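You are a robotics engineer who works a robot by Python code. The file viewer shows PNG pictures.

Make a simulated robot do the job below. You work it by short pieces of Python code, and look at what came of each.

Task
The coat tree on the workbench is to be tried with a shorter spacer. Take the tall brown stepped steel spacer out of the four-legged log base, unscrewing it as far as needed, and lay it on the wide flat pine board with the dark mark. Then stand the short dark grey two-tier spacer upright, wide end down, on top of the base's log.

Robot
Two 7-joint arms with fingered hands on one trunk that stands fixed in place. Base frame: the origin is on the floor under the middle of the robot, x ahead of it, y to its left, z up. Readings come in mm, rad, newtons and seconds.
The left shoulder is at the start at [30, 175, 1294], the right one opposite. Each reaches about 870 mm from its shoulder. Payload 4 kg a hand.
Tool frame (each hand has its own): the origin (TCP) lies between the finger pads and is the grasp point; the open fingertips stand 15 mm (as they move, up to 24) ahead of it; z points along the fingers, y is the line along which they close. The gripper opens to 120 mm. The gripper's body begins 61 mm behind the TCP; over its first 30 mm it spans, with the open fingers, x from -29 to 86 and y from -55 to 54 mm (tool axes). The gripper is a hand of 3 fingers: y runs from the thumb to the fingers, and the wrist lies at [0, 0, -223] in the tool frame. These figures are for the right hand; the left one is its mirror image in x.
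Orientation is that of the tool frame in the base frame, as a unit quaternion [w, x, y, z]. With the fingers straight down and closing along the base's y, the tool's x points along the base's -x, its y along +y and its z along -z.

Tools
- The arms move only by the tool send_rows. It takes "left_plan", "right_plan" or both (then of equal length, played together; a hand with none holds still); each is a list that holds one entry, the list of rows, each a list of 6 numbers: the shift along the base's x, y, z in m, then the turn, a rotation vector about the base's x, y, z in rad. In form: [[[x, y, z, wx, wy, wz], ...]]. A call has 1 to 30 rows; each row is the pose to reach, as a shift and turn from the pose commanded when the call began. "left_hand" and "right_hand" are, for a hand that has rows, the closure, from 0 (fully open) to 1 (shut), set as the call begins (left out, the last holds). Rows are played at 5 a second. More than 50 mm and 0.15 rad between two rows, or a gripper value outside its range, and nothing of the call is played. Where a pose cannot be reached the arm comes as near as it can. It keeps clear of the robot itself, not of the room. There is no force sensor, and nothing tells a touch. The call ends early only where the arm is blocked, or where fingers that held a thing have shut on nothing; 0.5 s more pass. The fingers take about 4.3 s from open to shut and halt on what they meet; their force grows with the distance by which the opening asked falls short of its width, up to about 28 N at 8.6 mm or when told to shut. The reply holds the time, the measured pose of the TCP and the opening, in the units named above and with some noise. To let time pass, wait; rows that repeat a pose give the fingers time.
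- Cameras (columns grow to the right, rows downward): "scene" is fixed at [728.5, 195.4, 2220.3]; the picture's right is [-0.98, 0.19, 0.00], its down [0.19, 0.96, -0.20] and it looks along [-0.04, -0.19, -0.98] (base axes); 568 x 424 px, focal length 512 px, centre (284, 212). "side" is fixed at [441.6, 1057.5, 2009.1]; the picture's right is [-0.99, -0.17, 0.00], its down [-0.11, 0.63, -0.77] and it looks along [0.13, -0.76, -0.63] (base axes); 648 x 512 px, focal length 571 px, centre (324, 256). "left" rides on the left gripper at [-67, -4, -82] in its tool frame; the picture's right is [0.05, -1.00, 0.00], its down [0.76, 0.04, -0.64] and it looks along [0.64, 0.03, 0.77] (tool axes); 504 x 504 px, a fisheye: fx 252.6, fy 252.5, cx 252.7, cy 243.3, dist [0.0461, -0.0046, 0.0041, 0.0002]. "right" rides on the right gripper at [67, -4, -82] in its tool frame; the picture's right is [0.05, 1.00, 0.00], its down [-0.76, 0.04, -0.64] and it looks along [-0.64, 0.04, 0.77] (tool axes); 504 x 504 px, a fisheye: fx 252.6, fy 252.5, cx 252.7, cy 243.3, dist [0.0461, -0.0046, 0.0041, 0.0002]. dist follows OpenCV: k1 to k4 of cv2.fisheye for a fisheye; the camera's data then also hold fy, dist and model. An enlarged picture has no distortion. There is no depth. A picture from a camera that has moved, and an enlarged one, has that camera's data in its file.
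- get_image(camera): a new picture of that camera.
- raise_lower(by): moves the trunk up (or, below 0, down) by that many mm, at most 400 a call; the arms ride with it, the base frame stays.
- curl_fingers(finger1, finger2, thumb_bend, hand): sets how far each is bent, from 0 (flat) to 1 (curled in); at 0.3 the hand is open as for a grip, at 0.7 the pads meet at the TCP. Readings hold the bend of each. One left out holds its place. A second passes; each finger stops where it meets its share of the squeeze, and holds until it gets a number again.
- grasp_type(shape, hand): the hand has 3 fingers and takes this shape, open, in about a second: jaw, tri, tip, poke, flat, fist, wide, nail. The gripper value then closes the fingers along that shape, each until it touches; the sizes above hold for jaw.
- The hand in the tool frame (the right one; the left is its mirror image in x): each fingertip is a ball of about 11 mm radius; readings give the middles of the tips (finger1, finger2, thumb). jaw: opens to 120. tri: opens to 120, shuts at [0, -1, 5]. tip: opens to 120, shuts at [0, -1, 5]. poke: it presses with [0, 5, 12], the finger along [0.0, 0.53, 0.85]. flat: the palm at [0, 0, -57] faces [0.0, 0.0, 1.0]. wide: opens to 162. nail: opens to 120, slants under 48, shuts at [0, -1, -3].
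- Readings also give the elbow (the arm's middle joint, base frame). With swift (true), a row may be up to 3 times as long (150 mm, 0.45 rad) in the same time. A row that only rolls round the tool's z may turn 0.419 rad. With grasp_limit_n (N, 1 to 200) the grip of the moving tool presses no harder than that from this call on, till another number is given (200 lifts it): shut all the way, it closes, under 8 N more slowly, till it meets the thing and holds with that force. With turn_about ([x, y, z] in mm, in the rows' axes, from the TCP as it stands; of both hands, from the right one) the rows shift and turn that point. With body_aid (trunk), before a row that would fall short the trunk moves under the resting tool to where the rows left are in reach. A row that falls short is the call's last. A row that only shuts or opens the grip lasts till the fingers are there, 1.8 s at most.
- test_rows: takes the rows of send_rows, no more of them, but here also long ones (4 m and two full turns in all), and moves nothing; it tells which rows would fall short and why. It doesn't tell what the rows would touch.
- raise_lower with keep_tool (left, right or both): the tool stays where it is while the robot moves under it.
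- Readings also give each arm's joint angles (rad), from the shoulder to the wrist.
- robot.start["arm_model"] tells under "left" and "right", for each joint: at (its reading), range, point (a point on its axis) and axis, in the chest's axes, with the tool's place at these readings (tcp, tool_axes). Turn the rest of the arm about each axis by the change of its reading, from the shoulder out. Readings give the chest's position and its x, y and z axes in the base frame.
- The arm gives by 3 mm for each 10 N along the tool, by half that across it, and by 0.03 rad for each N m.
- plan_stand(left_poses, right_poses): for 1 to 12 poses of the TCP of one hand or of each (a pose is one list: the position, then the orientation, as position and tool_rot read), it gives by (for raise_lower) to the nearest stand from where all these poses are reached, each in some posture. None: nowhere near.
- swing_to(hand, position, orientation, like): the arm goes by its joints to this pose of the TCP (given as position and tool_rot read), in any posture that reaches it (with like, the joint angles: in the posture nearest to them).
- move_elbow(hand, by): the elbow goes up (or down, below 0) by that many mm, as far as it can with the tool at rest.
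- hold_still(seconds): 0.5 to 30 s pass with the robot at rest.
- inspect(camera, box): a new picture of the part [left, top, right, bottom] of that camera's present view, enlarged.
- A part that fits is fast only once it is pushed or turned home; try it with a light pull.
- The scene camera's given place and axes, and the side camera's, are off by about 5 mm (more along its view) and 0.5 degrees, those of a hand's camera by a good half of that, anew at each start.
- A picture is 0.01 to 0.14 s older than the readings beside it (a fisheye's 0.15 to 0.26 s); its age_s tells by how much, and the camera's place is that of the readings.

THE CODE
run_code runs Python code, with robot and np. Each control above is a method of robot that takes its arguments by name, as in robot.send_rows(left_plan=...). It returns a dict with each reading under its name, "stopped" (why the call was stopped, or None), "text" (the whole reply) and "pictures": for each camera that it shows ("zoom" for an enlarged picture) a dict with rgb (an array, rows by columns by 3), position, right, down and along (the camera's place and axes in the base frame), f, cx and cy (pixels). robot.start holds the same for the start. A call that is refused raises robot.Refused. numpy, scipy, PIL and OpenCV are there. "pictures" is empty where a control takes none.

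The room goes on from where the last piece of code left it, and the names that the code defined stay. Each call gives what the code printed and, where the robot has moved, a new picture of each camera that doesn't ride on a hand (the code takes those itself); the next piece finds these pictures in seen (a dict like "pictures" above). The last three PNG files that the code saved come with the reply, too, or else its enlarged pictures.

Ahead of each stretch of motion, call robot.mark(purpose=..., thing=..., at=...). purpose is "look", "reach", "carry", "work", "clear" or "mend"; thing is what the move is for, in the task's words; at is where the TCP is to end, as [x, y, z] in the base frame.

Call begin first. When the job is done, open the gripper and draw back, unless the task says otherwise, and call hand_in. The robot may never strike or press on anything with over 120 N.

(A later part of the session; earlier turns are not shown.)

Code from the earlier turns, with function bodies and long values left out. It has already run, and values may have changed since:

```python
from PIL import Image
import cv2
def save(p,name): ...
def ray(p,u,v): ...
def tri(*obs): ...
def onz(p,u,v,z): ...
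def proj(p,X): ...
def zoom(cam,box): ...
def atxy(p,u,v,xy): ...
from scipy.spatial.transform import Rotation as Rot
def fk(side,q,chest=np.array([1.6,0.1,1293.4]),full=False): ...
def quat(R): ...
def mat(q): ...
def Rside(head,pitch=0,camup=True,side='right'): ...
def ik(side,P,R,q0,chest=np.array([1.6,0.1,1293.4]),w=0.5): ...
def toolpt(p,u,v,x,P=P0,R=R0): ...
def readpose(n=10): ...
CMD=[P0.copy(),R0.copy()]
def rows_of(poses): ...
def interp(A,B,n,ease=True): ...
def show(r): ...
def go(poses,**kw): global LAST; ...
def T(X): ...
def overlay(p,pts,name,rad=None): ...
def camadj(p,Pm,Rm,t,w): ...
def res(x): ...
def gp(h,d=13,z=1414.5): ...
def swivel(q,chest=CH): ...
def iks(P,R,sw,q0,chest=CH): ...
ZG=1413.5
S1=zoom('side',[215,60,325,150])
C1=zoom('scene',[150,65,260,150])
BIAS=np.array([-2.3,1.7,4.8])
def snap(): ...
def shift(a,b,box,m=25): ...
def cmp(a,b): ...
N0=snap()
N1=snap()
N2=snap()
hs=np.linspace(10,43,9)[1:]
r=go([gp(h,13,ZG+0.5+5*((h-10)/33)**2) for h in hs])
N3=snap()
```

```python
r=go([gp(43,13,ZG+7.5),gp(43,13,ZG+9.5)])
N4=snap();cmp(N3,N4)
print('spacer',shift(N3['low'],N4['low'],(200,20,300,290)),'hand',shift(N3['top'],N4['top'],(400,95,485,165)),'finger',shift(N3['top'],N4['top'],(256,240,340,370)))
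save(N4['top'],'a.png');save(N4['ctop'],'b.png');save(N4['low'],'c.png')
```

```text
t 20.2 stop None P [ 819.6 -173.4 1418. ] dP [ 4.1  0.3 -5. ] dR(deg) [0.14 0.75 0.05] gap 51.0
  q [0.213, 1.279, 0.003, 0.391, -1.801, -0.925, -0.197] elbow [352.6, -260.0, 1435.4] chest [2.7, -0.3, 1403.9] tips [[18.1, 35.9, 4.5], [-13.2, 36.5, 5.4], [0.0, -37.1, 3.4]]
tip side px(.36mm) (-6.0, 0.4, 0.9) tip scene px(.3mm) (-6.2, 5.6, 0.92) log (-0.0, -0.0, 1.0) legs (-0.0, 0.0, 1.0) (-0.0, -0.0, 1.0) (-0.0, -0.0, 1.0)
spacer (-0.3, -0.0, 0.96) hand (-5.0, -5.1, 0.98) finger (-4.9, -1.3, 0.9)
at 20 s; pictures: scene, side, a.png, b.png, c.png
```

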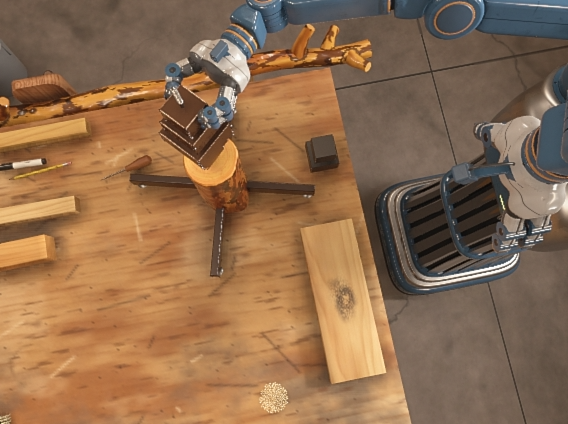

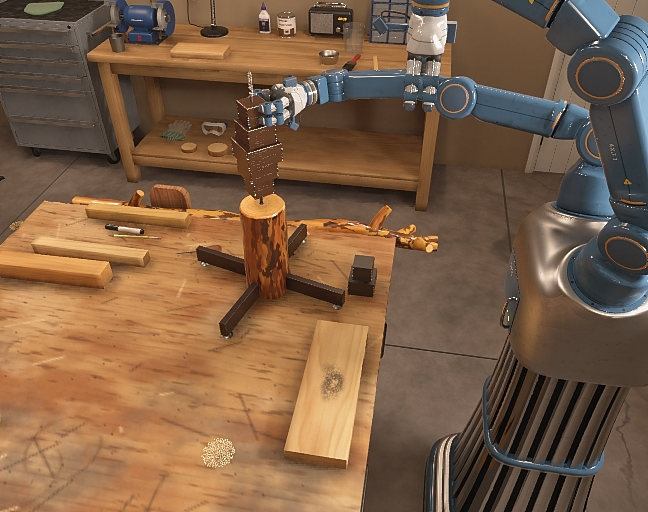

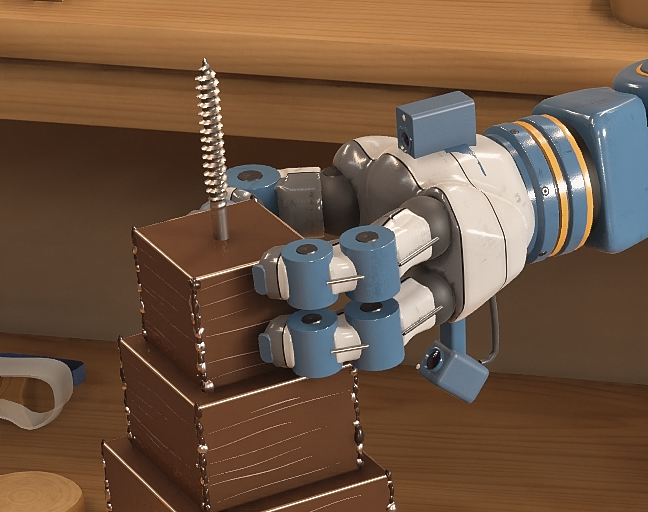

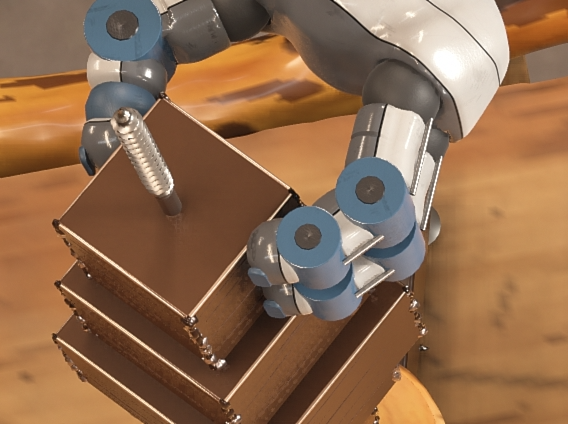

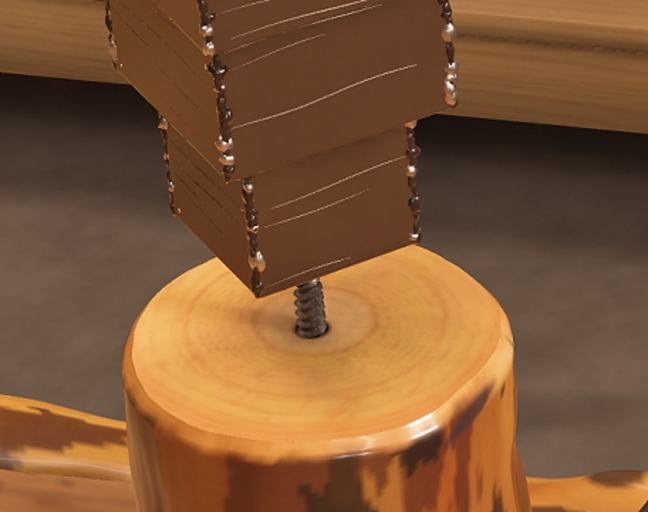

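```python
def off(p,d): return (p[0]+np.array(d,float),p[1])
r=go([off(gp(43,13,ZG+12),(-1,-1,0)),off(gp(43,13,ZG+14.5),(-2,-2,0))])
N5=snap();cmp(N3,N5)
print('spacer',shift(N3['low'],N5['low'],(200,20,300,290)),'hand',shift(N3['top'],N5['top'],(400,95,485,165)),'finger',shift(N3['top'],N5['top'],(256,240,340,370)))
save(N5['top'],'a.png');save(N5['ctop'],'b.png');save(N5['low'],'c.png')
```

```text
t 20.9 stop None P [ 818.3 -175.1 1420.7] dP [ 4.8  0.6 -7.3] dR(deg) [0.02 0.62 0.08] gap 50.9
  q [0.216, 1.236, 0.016, 0.468, -1.787, -0.916, -0.239] elbow [349.7, -265.5, 1449.5] chest [3.3, -0.8, 1404.8] tips [[19.4, 36.1, 4.8], [-10.1, 36.1, 5.2], [0.0, -35.8, 2.8]]
tip side px(.36mm) (1.9, -1.2, 0.94) tip scene px(.3mm) (0.8, -4.3, 0.92) log (0.0, -0.0, 1.0) legs (-0.0, 0.0, 1.0) (-0.0, -0.0, 1.0) (-0.0, -0.0, 1.0)
spacer (2.6, -1.6, 0.95) hand (0.9, -13.2, 0.92) finger (1.2, -5.6, 0.85)
at 21 s; pictures: scene, side, a.png, b.png, c.png
```

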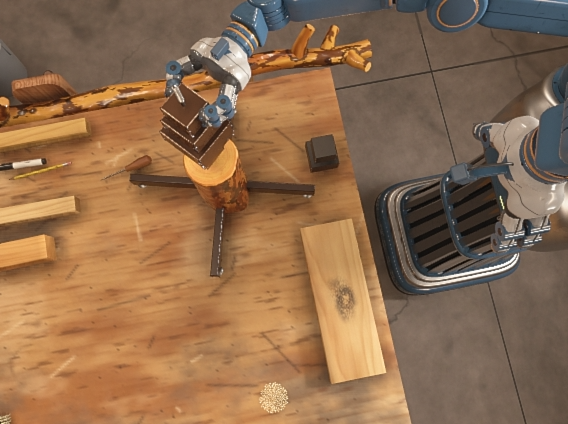

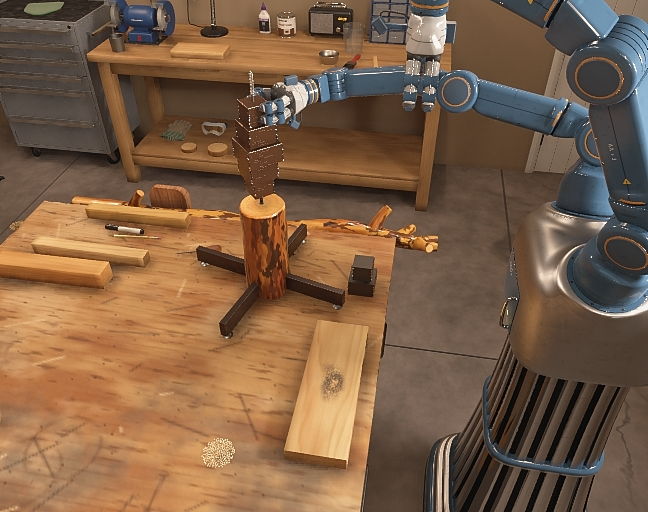

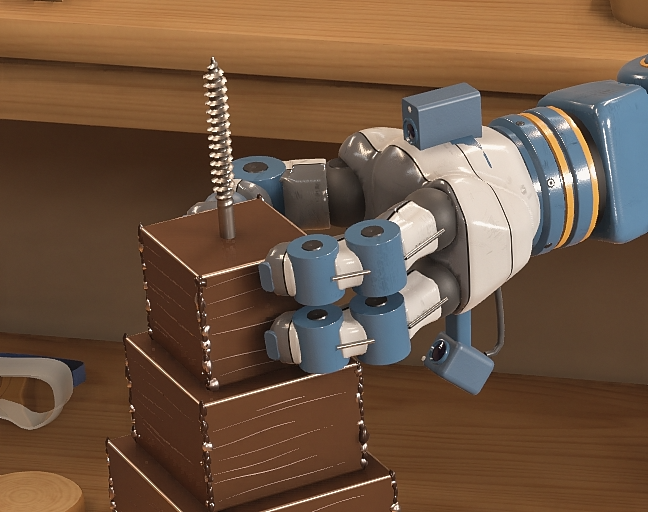

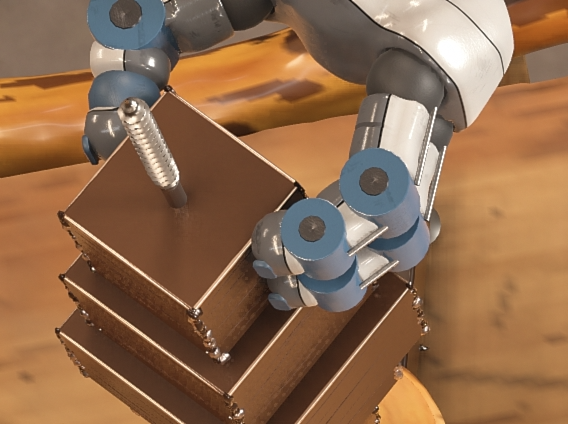

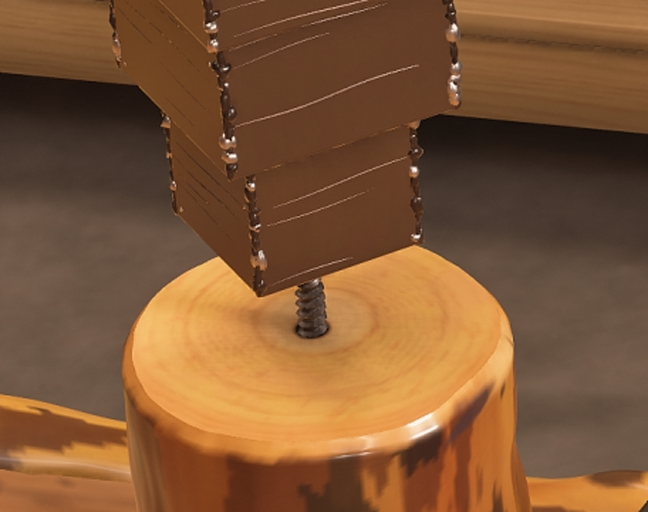

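```python
ZM=1308.5
robot.mark(purpose='reach',thing='tall brown stepped steel spacer',at=list(map(float,gp(-43,22,ZM)[0])))
path=[off(gp(43,13,ZG+6),(-1,-1,0)),gp(43,13,ZG+3),gp(43,13,ZG+3),gp(43,16,ZG+3),gp(42.5,25,ZG+3),gp(40,38,ZG+3),gp(35,50,ZG+2),gp(28,60,ZG),gp(20,66,ZG-3),gp(13,68,ZG-5)]
r=go(path,right_hand=0.0)
r=robot.raise_lower(by=-100);CMD[0]=CMD[0]+[0,0,-100];show(r)
N6=snap();cmp(N0,N6)
save(N6['top'],'a.png');save(N6['ctop'],'b.png');save(N6['low'],'c.png')
```

```text
t 24.1 stop None P [ 757.9 -178.5 1408.1] dP [-0.8  1.6 -0.4] dR(deg) [-0.11  0.23 -0.09] gap 119.3
  q [0.236, 0.806, 0.211, 1.522, -0.468, -0.67, -1.719] elbow [290.8, -296.0, 1577.7] chest [-0.2, -0.7, 1402.6] tips [[16.1, 70.1, 4.5], [-14.5, 70.4, 4.8], [0.2, -70.5, 2.7]]
t 25.8 stop None P [ 757.8 -178.8 1308.8] dP [-0.9  1.3  0.3] dR(deg) [-0.11  0.23  0.07] gap 119.2
  q [0.237, 0.808, 0.213, 1.524, -0.468, -0.672, -1.723] elbow [286.6, -296.0, 1478.0] chest [-0.1, -0.7, 1305.7] tips [[16.1, 70.1, 4.5], [-14.5, 70.4, 4.8], [0.2, -70.5, 2.7]]
tip side px(.36mm) (1.0, 1.0, 0.82) tip scene px(.3mm) (1.3, -0.1, 0.83) log (0.0, 0.0, 1.0) legs (-0.1, -0.0, 0.98) (-0.0, -0.0, 0.98) (-0.0, -0.0, 1.0)
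at 26 s; pictures: scene, side, a.png, b.png, c.png
```

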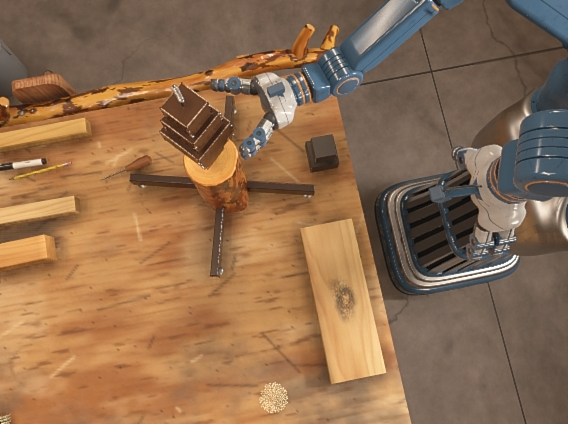

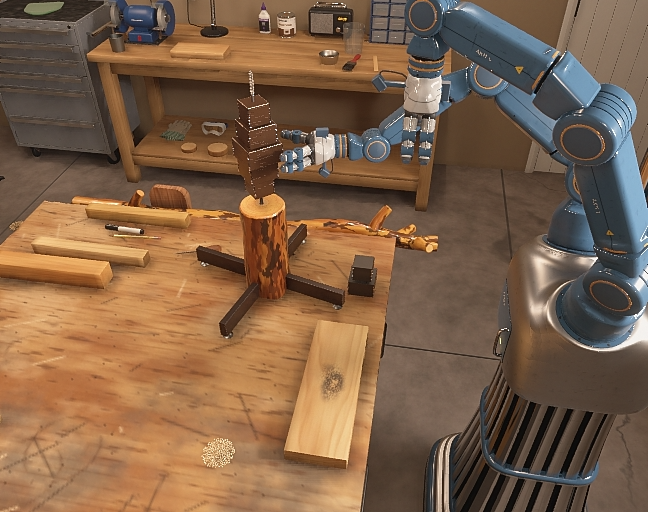

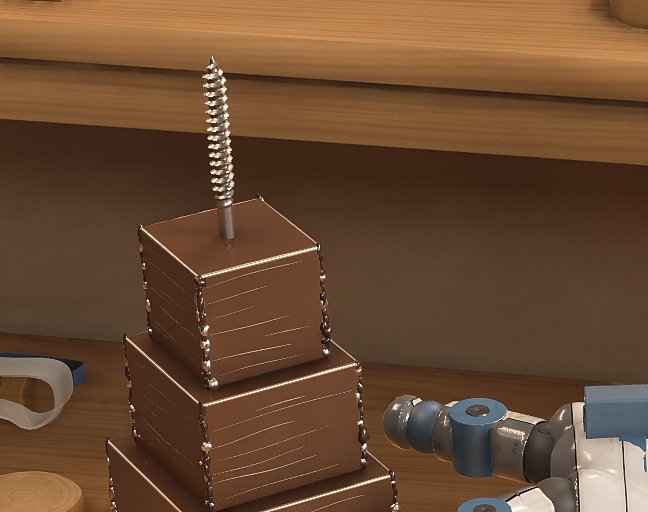

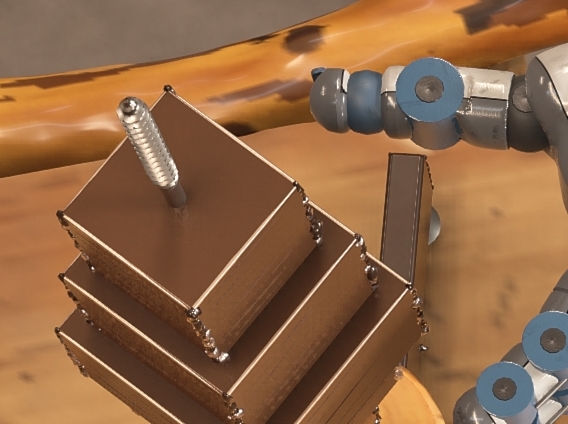

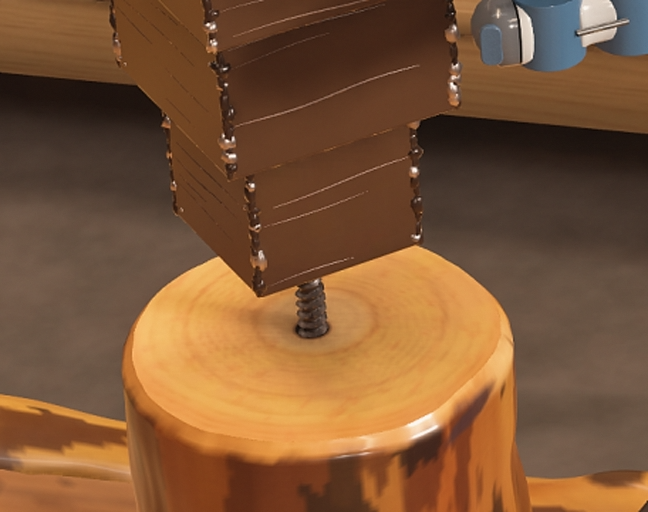

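```python
cs=np.array([tri((N6['top'],*a),(N6['ctop'],*b))[0] for a,b in [((141,227),(62,214)),((203,280),(193,311)),((318,245),(297,185)),((260,198),(168,90))]])-BIAS
print(cs,cs.mean(0));print([np.degrees(np.arctan2(*(cs[(i+1)%4]-cs[i])[[1,0]]))%90 for i in range(4)])
sh=np.array([30.1,-175,1305.7])
for h in (-46,-45,-44,-43,44,45,46):
    P,R=gp(h,22,ZM);print(h,np.linalg.norm(P-223*R[:,2]-sh))
path=[gp(h,d,ZM) for h,d in [(9,67),(2,65),(-6,63),(-14,62),(-22,61),(-30,60),(-37,58),(-42,55),(-44,50)]]
t=robot.test_rows(right_plan=rows_of(path+[gp(-44,22,ZM)]))['text'];print(t)
if t.startswith('every'):
    r=go(path)
    C1=zoom('scene',[150,80,290,200]);H1=robot.get_image(camera='right')['pictures']['right'];S1=zoom('side',[215,90,345,210])
    save(C1,'a.png');save(S1,'b.png');save(H1,'c.png')
```

```text
[[ 862.9 -168.4 1432.5]
 [ 826.  -128.2 1430.3]
 [ 786.1 -163.3 1432.7]
 [ 821.9 -204.7 1432.5]] [ 824.225 -166.15  1432.   ]
[np.float64(42.54914736222895), np.float64(41.33806442448014), np.float64(40.8510963022657), np.float64(41.52058147053162)]
-46 651.9417308087761
-45 648.1652654326896
-44 644.4309280007044
-43 640.7406024821776
44 639.0206693783394
45 642.6896388838769
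46 646.4035115357569
every row is in reach
right fingertips at the last pose, as now bent (base frame): [[860.0, -102.0, 1292.0], [860.0, -102.0, 1323.0], [761.0, -202.0, 1308.0]]
t 28.0 stop None P [ 788.3 -128.  1308.3] dP [-0.7  2.1 -0.2] dR(deg) [ 0.    0.44 -0.02] gap 119.2
  q [-0.29, 1.363, 0.065, 0.646, 1.056, -1.243, -2.829] elbow [348.6, -95.4, 1370.7] chest [0.1, 0.0, 1304.5] tips [[16.1, 70.1, 4.5], [-14.5, 70.4, 4.8], [0.2, -70.5, 2.7]]
at 28 s; pictures: scene, side, a.png, b.png, c.png
```

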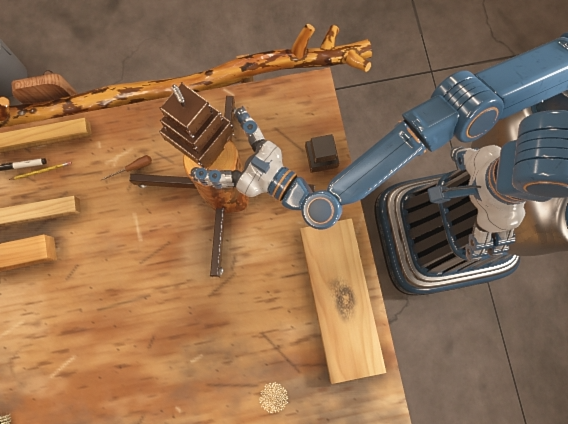

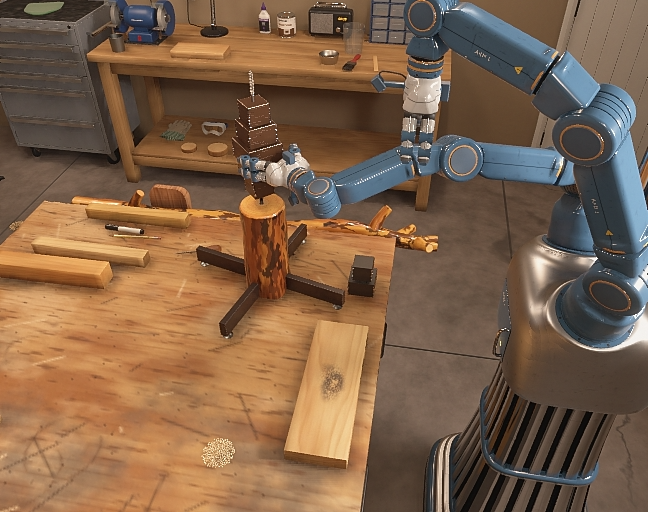

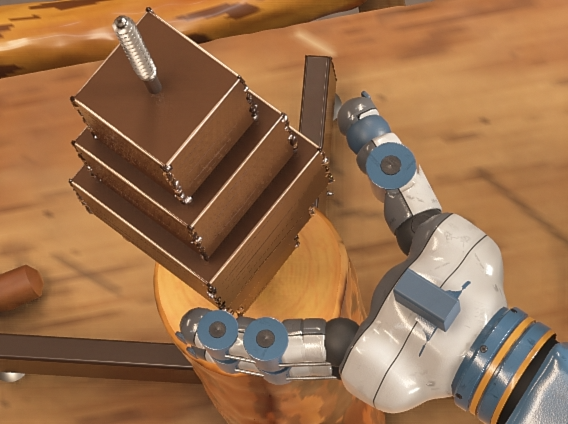

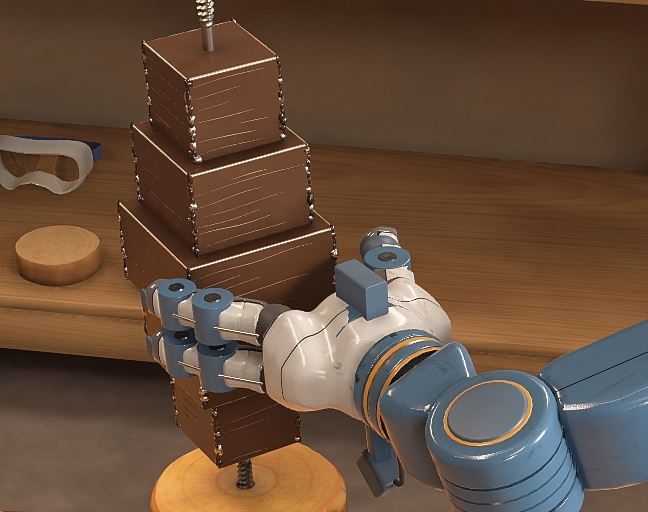

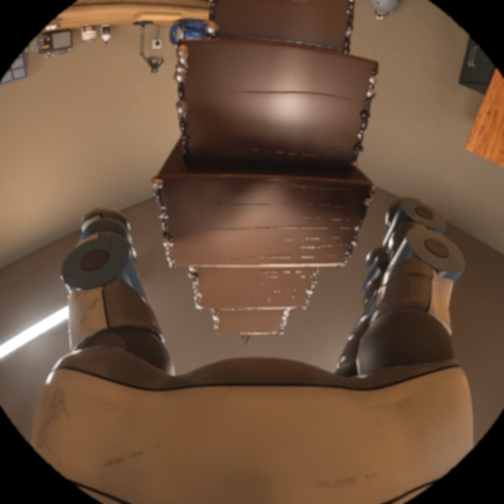

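```python
Pm=np.array(r['right_position']);Rm=mat(r['right_tool_rot'])
for n,a,b in [('f2 dist',(176,287),(217,329)),('f2 mid',(213,297),(265,338)),('thumb mid',(386,256),(390,165)),('box a',(334,266),(393,289)),('box b',(366,289),(442,318)),('box c',(386,282),(458,297)),('box d',(355,259),(409,268)),('m1',(192,268),(210,286)),('m2',(333,224),(321,150)),('m3',(120,203),(71,181))]:
    X,e=tri((S1,*a),(C1,*b));print(n,X-BIAS,e,'tool',T(X-BIAS))
```

```text
f2 dist [ 827.4  -77.5 1333.1] [0.6, 0.6] tool [-25.1  63.4  -7.1]
f2 mid [ 804.   -67.8 1334.6] [0.9, 0.9] tool [-26.4  54.1 -30.7]
thumb mid [ 725.7 -150.8 1321.9] [0.7, 0.7] tool [-13.1 -60.  -29.2]
box a [ 736.3  -73.4 1357. ] [0.5, 0.5] tool [-48.3   2.9 -75.6]
box b [ 715.   -54.7 1355.5] [0.9, 0.9] tool [ -46.6    1.5 -103.9]
box c [ 705.6  -63.5 1355.7] [0.5, 0.5] tool [ -46.8  -11.3 -104.5]
box d [ 726.6  -82.4 1357.2] [0.4, 0.4] tool [-48.4 -10.3 -76.3]
m1 [ 826.3 -101.3 1331.8] [1.7, 1.7] tool [-23.8  45.5   8.6]
m2 [ 758.8 -161.4 1333.6] [1.0, 1.0] tool [-25.1 -44.7   1.9]
m3 [ 888.4 -171.1 1330.4] [0.9, 0.9] tool [-22.9  38.5 101.8]
at 28 s; pictures: none, as the robot has not moved
```

```python
DM=23
r=go([gp(-44.3,d,ZM) for d in (40,31,25,DM)])
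r=go([tuple(CMD)],right_hand=1.0)
N7=snap();cmp(N6,N7)
C1=zoom('scene',[150,80,290,200]);H1=robot.get_image(camera='right')['pictures']['right'];S1=zoom('side',[215,90,345,210])
save(C1,'a.png');save(S1,'b.png');save(H1,'c.png')
```

```text
t 29.5 stop None P [ 805.2 -147.9 1308.8] dP [-3.3  0.8  0.3] dR(deg) [ 0.03  0.08 -0.24] gap 118.6
  q [-0.262, 1.503, 0.082, 0.33, 1.079, -1.138, -2.978] elbow [350.8, -88.5, 1326.6] chest [0.2, 0.2, 1304.5] tips [[16.1, 70.1, 4.5], [-14.5, 70.4, 4.8], [0.2, -70.5, 2.7]]
t 32.0 stop None P [ 805.2 -148.1 1308.6] dP [-3.3  0.6  0.1] dR(deg) [ 0.    0.   -0.27] gap 92.7
  q [-0.262, 1.504, 0.082, 0.326, 1.08, -1.14, -2.981] elbow [352.4, -84.2, 1322.2] chest [0.4, 0.0, 1304.5] tips [[16.0, 59.4, 6.1], [-15.0, 58.2, 5.9], [0.4, -51.3, 2.7]]
tip side px(.36mm) (0.8, 0.1, 0.97) tip scene px(.3mm) (1.1, 0.0, 0.99) log (-0.4, 0.1, 0.94) legs (-0.0, 0.0, 1.0) (-0.0, 0.0, 1.0) (-0.0, -0.0, 1.0)
at 32 s; pictures: scene, side, a.png, b.png, c.png
```

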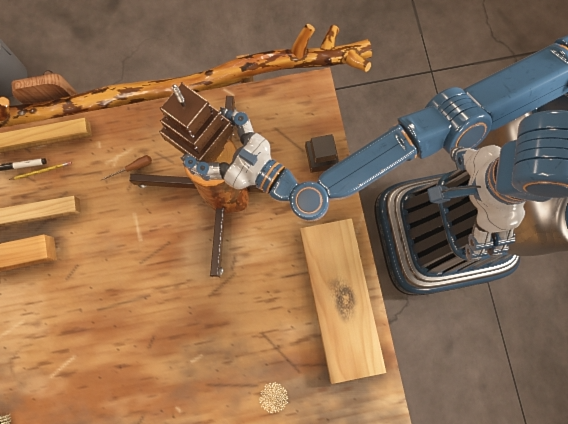

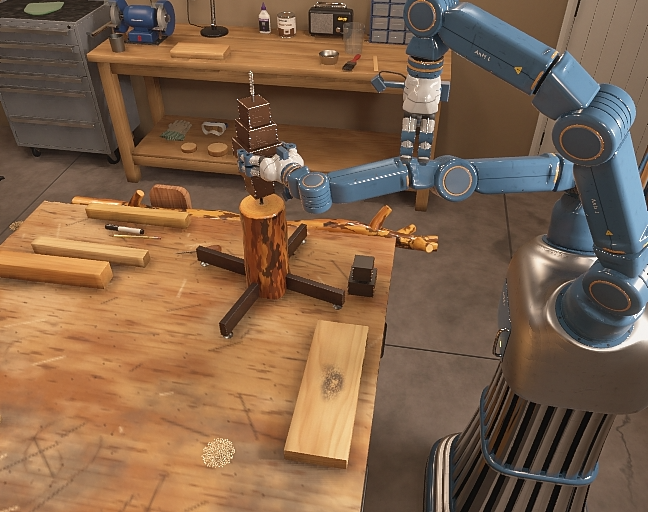

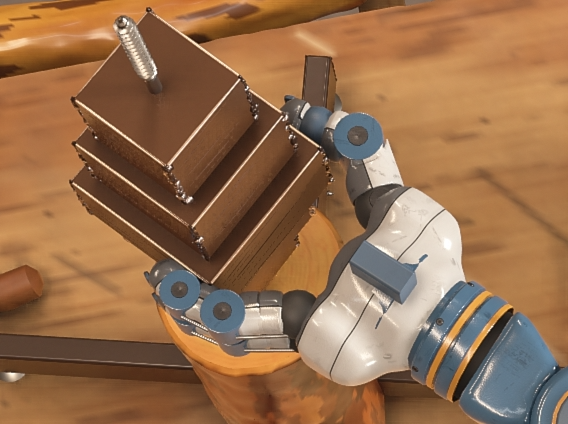

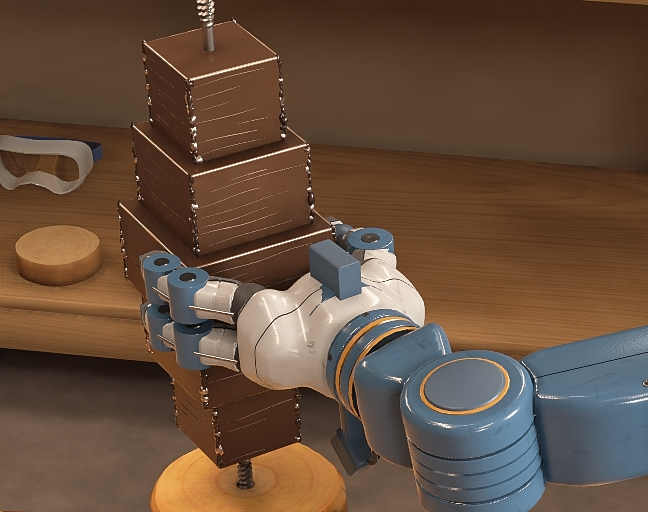

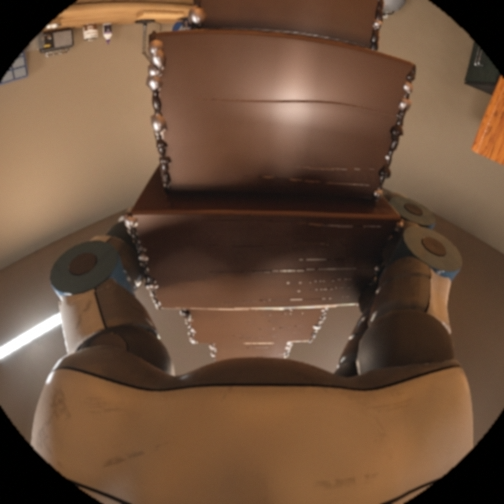

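```python
def gq(h,d,z,lat=0):
    P,R=gp(h,d,z);return (P-lat*R[:,1],R)
def tipz(N):
    # triangulate screw tip by template against N6
    a=shift(N6['top'],N['top'],(200,50,224,72),45);b=shift(N6['ctop'],N['ctop'],(114,93,142,115),45)
    X,e=tri((N['top'],212+a[0],58+a[1]),(N['ctop'],128+b[0],104+b[1]));return X-BIAS,e,a[2],b[2]
robot.mark(purpose='work',thing='tall brown stepped steel spacer',at=list(map(float,gp(44,25,ZM+11)[0])))
s=np.arange(1,17)/16;s=0.5*s+0.25*(1-np.cos(np.pi*s))
path=[gq(-44.3+89.3*u,25.5,ZM+2.5*u,1.5) for u in s]+[off(gq(45,25.5,ZM+z,1.5),(-k,-k/2,0)) for z,k in ((7,1),(12,2))]
r=go(path)
N8=snap();cmp(N6,N8);print(tipz(N0),tipz(N6),tipz(N8))
C1=zoom('scene',[150,50,290,170])
save(N8['top'],'a.png');save(C1,'b.png');save(N8['low'],'c.png')
```

```text
t 36.1 stop None P [ 809.8 -184.4 1310.7] dP [ 3.8  0.5 -9.8] dR(deg) [-0.37  0.46 -0.46] gap 92.0
  q [0.286, 1.23, 0.192, 0.492, -1.96, -0.923, -0.248] elbow [344.8, -281.4, 1347.2] chest [3.8, -1.0, 1304.0] tips [[16.5, 59.3, 6.4], [-12.5, 57.8, 5.5], [0.4, -51.3, 2.7]]
tip side px(.36mm) (4.2, 6.6, 0.73) tip scene px(.3mm) (14.1, 14.8, 0.69) log (0.0, 0.0, 1.0) legs (-0.0, 0.0, 1.0) (-0.0, 0.0, 1.0) (-0.0, -0.0, 1.0)
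(array([ 825.6, -163.8, 1508.8]), [1.3, 1.3], 0.8, 0.85) (array([ 825.3, -164. , 1508.3]), [1.3, 1.3], 1.0, 1.0) (array([ 821.9, -158.7, 1508. ]), [1.3, 1.3], 0.68, 0.63)
at 36 s; pictures: scene, side, a.png, b.png, c.png
```

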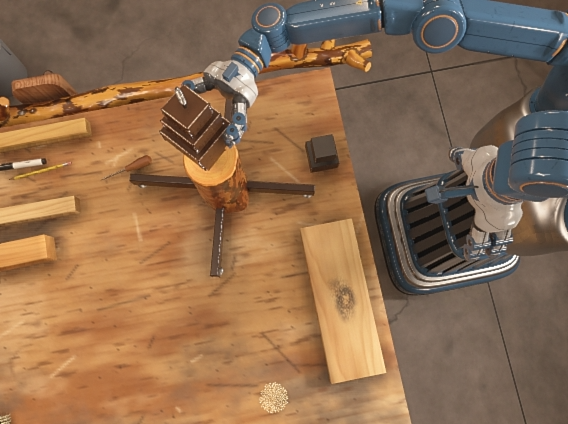

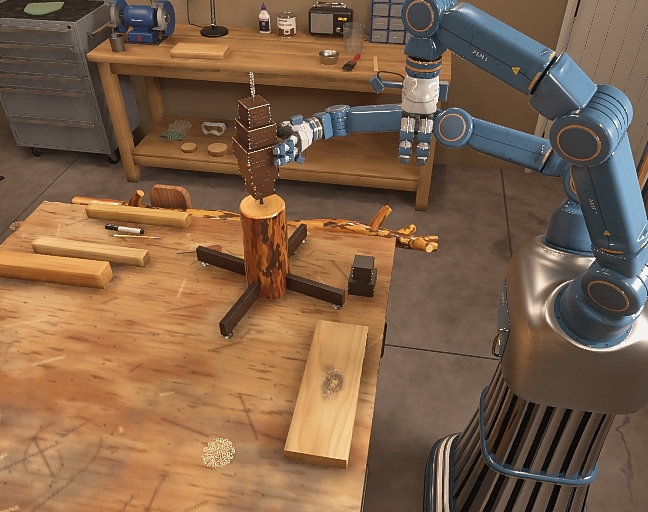

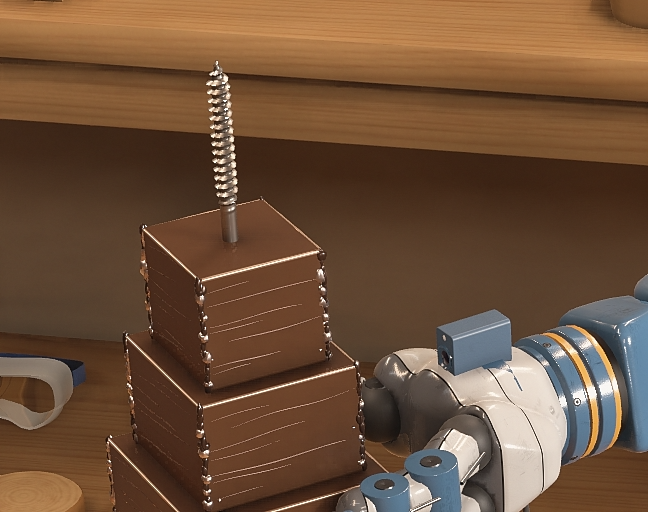

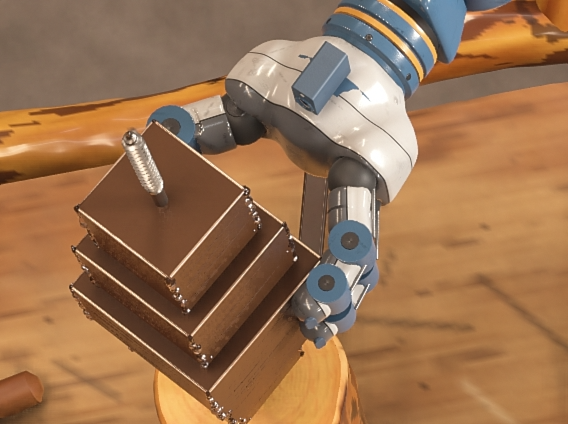

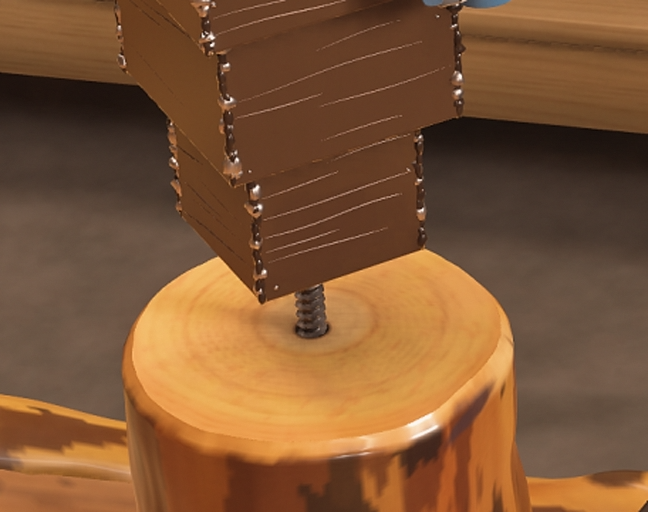

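```python
from scipy.ndimage import map_coordinates,gaussian_filter
from scipy.optimize import minimize
print(r['chest axes'])
def crop(p,box,k):
    x0,y0,x1,y1=box;return cv2.resize(p['rgb'][y0:y1,x0:x1].astype(np.uint8),None,fx=k,fy=k,interpolation=cv2.INTER_CUBIC)
Image.fromarray(np.hstack([crop(N['top'],(185,45,255,255),4) for N in (N0,N3,N6,N8)])).save('a.png')
Image.fromarray(np.hstack([crop(N['low'],(280,265,345,345),5) for N in (N0,N3,N6,N8)])).save('b.png')
Image.fromarray(np.hstack([crop(N['ctop'],(105,85,175,155),4) for N in (N0,N3,N6,N8)])).save('c.png')
```

```text
[[1.0, 0.0001, -0.0029], [-0.0001, 1.0, 0.0004], [0.0029, -0.0004, 1.0]]
at 36 s; pictures: a.png, b.png, c.png
```

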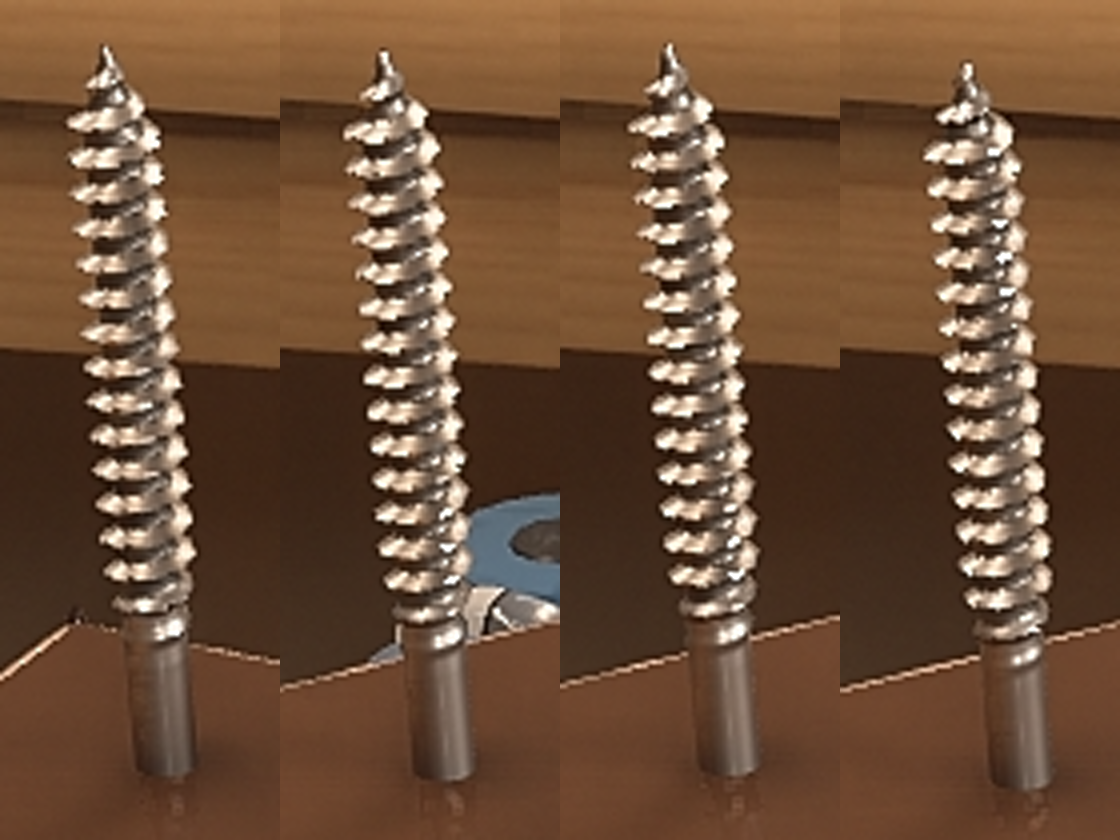

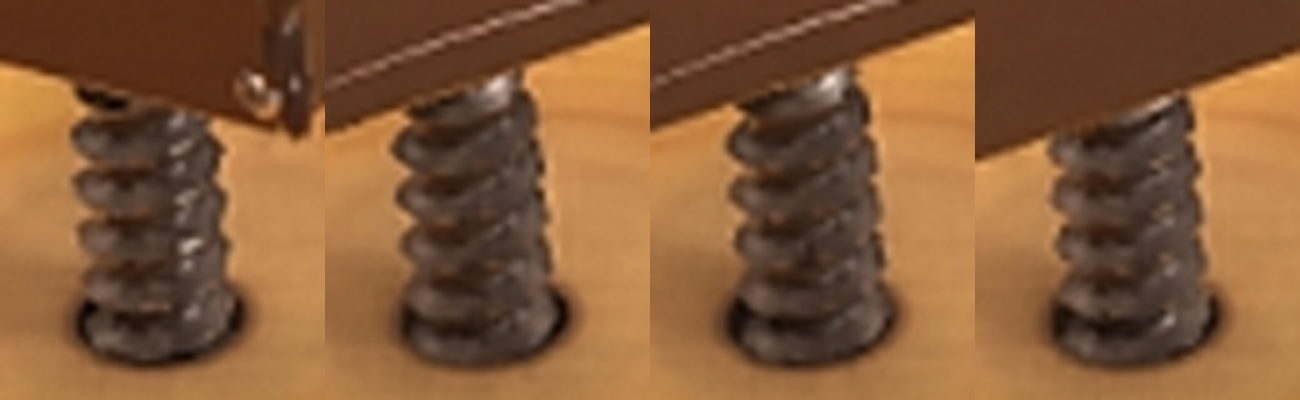

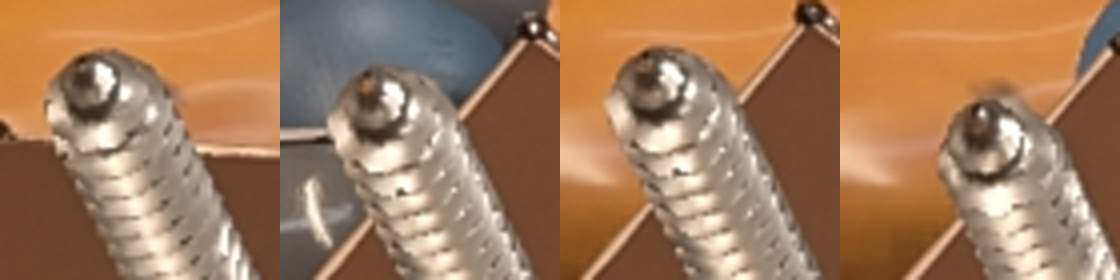

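```python
for n,N,a,b in [('N0',N0,(106,44),(94,68)),('N3',N3,(103,48),(92,84)),('N6',N6,(108,43),(95,64)),('N8',N8,(127,60),(141,118))]:
    print(n,tri((N['top'],185+a[0]/4,45+a[1]/4),(N['ctop'],105+b[0]/4,85+b[1]/4)))
data=[('N1',[-0.227,1.042,-0.197,1.171,0.572,-0.747,-2.199],[0.3,0.4,1405],[815.6,-161.5,1414.6],1.1),
('N2',[0.054,0.948,0.019,1.23,-0.372,-0.581,-1.628],[1.2,0.3,1404.3],[813.5,-166.3,1413.8],-0.2),
('N3',[0.216,1.262,0.014,0.433,-1.794,-0.918,-0.23],[2.2,-0.4,1404],[819,-173,1414.7],-4.3),
('N4',[0.213,1.279,0.003,0.391,-1.801,-0.925,-0.197],[2.7,-0.3,1403.9],[819.6,-173.4,1418],-5),
('N5',[0.216,1.236,0.016,0.468,-1.787,-0.916,-0.239],[3.3,-0.8,1404.8],[818.3,-175.1,1420.7],-7.3),
('free',[0.237,0.808,0.213,1.524,-0.468,-0.672,-1.723],[-0.1,-0.7,1305.7],[757.8,-178.8,1308.8],0.3),
('N7',[-0.262,1.504,0.082,0.326,1.08,-1.14,-2.981],[0.4,0,1304.5],[805.2,-148.1,1308.6],0.1),
('N8',r['right_joint angles'],r['chest position'],r['right_position'],-9.8)]
for n,q,c,P,dz in data:
    p,_=fk('right',np.array(q),np.zeros(3));th=c[0]/1304
    p=Rot.from_rotvec([0,th,0]).apply(p)+c
    print(n,(np.array(P)-p).round(1),'dz',dz,'trunk part',round(-th*815,1))
```

```text
N0 (array([ 822.9, -162.5, 1513.9]), [1.1, 1.1])
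N3 (array([ 823. , -161.3, 1513.9]), [1.3, 1.3])
N6 (array([ 822.8, -162.8, 1513.9]), [1.1, 1.1])
N8 (array([ 819.7, -157.8, 1514.3]), [1.4, 1.4])
N1 [ 1.7 -0.9 -2.2] dz 1.1 trunk part -0.2
N2 [-0.2  0.9 -0.5] dz -0.2 trunk part -0.8
N3 [ 1.6 -0.6 -1.4] dz -4.3 trunk part -1.4
N4 [ 0.6 -0.5  0.2] dz -5 trunk part -1.7
N5 [ 1.7 -1.2 -1.6] dz -7.3 trunk part -2.1
free [ 1.6  0.6 -1.6] dz 0.3 trunk part 0.1
N7 [-0.  -0.1 -1.7] dz 0.1 trunk part -0.2
N8 [ 1.4  1.9 -2.5] dz -9.8 trunk part -2.4
at 36 s; pictures: none, as the robot has not moved
```

```python
c0=tuple(CMD)
r=go([off(c0,(0.5,-1.2,3)),off(c0,(0.5,-2.2,7)),off(c0,(0.5,-2.4,10))])
N9=snap();cmp(N8,N9);print(tipz(N8),tipz(N9),r['chest axes'])
C1=zoom('scene',[150,50,290,170]);S1=zoom('side',[215,90,345,210])
save(S1,'a.png');save(C1,'b.png');save(N9['low'],'c.png')
```

```text
t 37.0 stop None P [ 810.  -185.8 1317.6] dP [  3.5   1.5 -12.9] dR(deg) [-0.48  0.94 -0.18] gap 90.5
  q [0.274, 1.246, 0.171, 0.435, -1.979, -0.948, -0.19] elbow [346.8, -278.7, 1341.8] chest [4.8, 0.2, 1302.7] tips [[18.8, 57.7, 6.5], [-9.4, 58.0, 5.5], [0.4, -51.3, 2.7]]
tip side px(.36mm) (-7.2, 3.0, 0.93) tip scene px(.3mm) (-4.8, 13.6, 0.83) log (0.0, -0.0, 1.0) legs (-0.0, 0.0, 1.0) (-0.0, 0.0, 1.0) (-0.0, -0.0, 1.0)
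(array([ 821.9, -158.7, 1508. ]), [1.3, 1.3], 0.68, 0.63) (array([ 823.9, -154.8, 1508.1]), [1.3, 1.3], 0.71, 0.63) [[1.0, 0.0001, -0.0034], [-0.0001, 1.0, 0.0], [0.0034, 0.0, 1.0]]
at 37 s; pictures: scene, side, a.png, b.png, c.png
```

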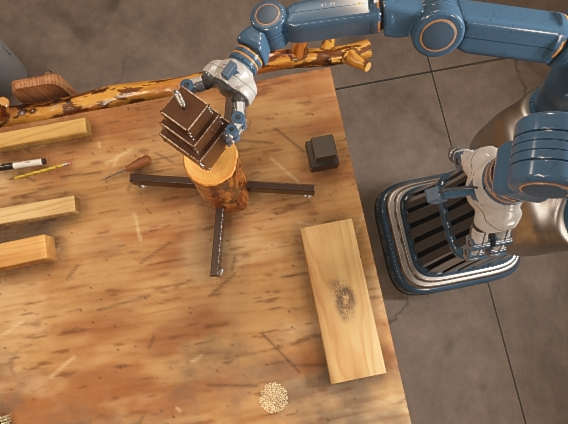

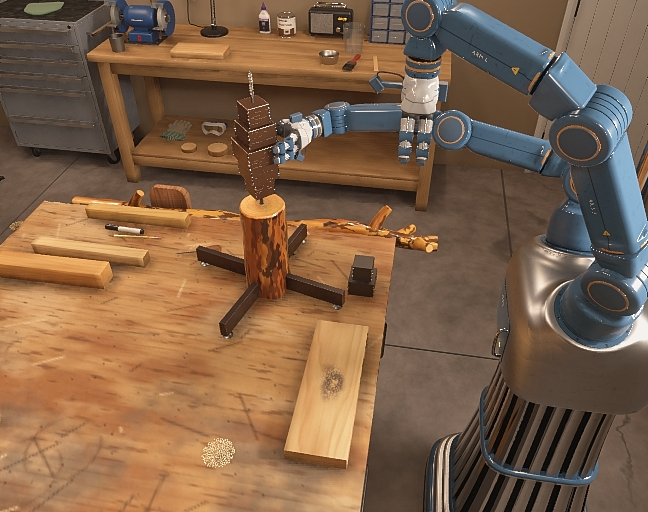

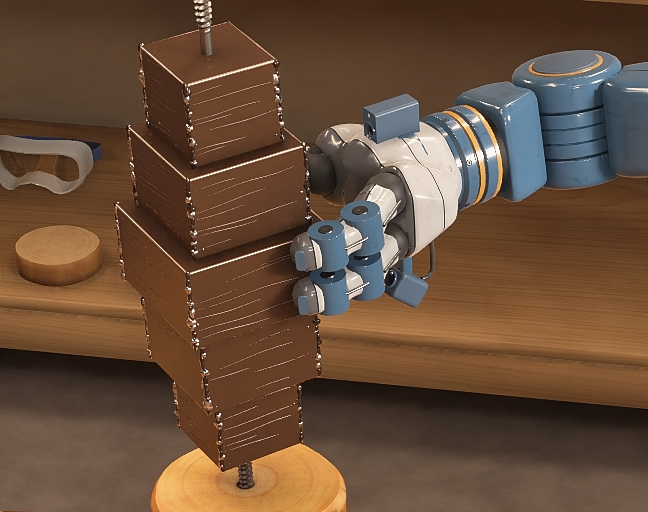

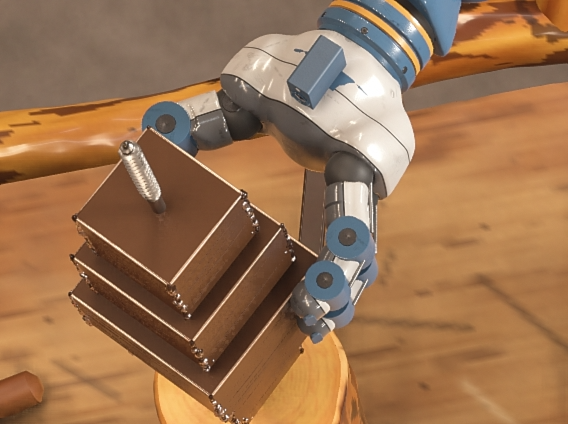

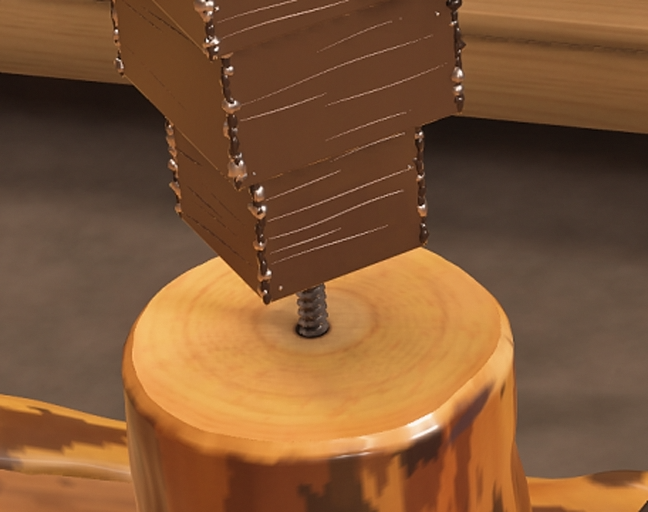

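```python
robot.mark(purpose='reach',thing='tall brown stepped steel spacer',at=list(map(float,gp(-44,25,ZM)[0])))
def backpath(z0):
    return [off(gq(45,25.5,z0,1.5),(-1.5,-2,0)),off(gq(45,26,z0,1),(-1.5,-1,0))]+[gp(h,d,ZM+(z0-ZM)*k) for h,d,k in [(45,31,1),(44.5,41,.9),(42,52,.7),(36.5,59,.5),(29,61,.3),(21,62,.1),(13,62,0),(5,62,0),(-3,62,0),(-11,62,0),(-19,62,0),(-27,61,0),(-35,59,0),(-41,55,0),(-44,46,0),(-44.3,36,0),(-44.3,28,0),(-44.3,DM,0)]]
r=go(backpath(ZM+8),right_hand=0.0)
N10=snap();cmp(N6,N10);print(tipz(N6),tipz(N10))
def strip(Ns):
    Image.fromarray(np.vstack([np.hstack([crop(N['top'],(185,40,255,110),4) for N in Ns]),np.hstack([crop(N['ctop'],(105,85,175,155),4) for N in Ns]),np.hstack([crop(N['low'],(275,275,345,345),4) for N in Ns])])).save('a.png')
strip((N0,N6,N10))
C1=zoom('scene',[150,80,290,200]);save(C1,'b.png');save(N10['low'],'c.png')
```

```text
t 41.6 stop None P [ 807.3 -149.6 1309.5] dP [-1.2 -0.9  1. ] dR(deg) [-0.19  0.17  0.2 ] gap 119.3
  q [-0.23, 1.513, 0.269, 0.316, 0.902, -1.154, -3.007] elbow [354.3, -91.5, 1316.3] chest [-0.6, -0.2, 1304.0] tips [[15.0, 69.1, 5.4], [-15.1, 70.3, 4.5], [-0.4, -71.9, 2.7]]
tip side px(.36mm) (15.1, -8.6, 0.7) tip scene px(.3mm) (-23.4, -4.1, 0.31) log (-0.3, 0.1, 0.95) legs (-0.0, 0.0, 1.0) (-0.0, 0.0, 1.0) (-0.0, -0.0, 1.0)
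(array([ 825.3, -164. , 1508.3]), [1.3, 1.3], 1.0, 1.0) (array([ 822.4, -176.2, 1507.4]), [1.3, 1.3], 0.73, 0.51)
at 42 s; pictures: scene, side, a.png, b.png, c.png
```

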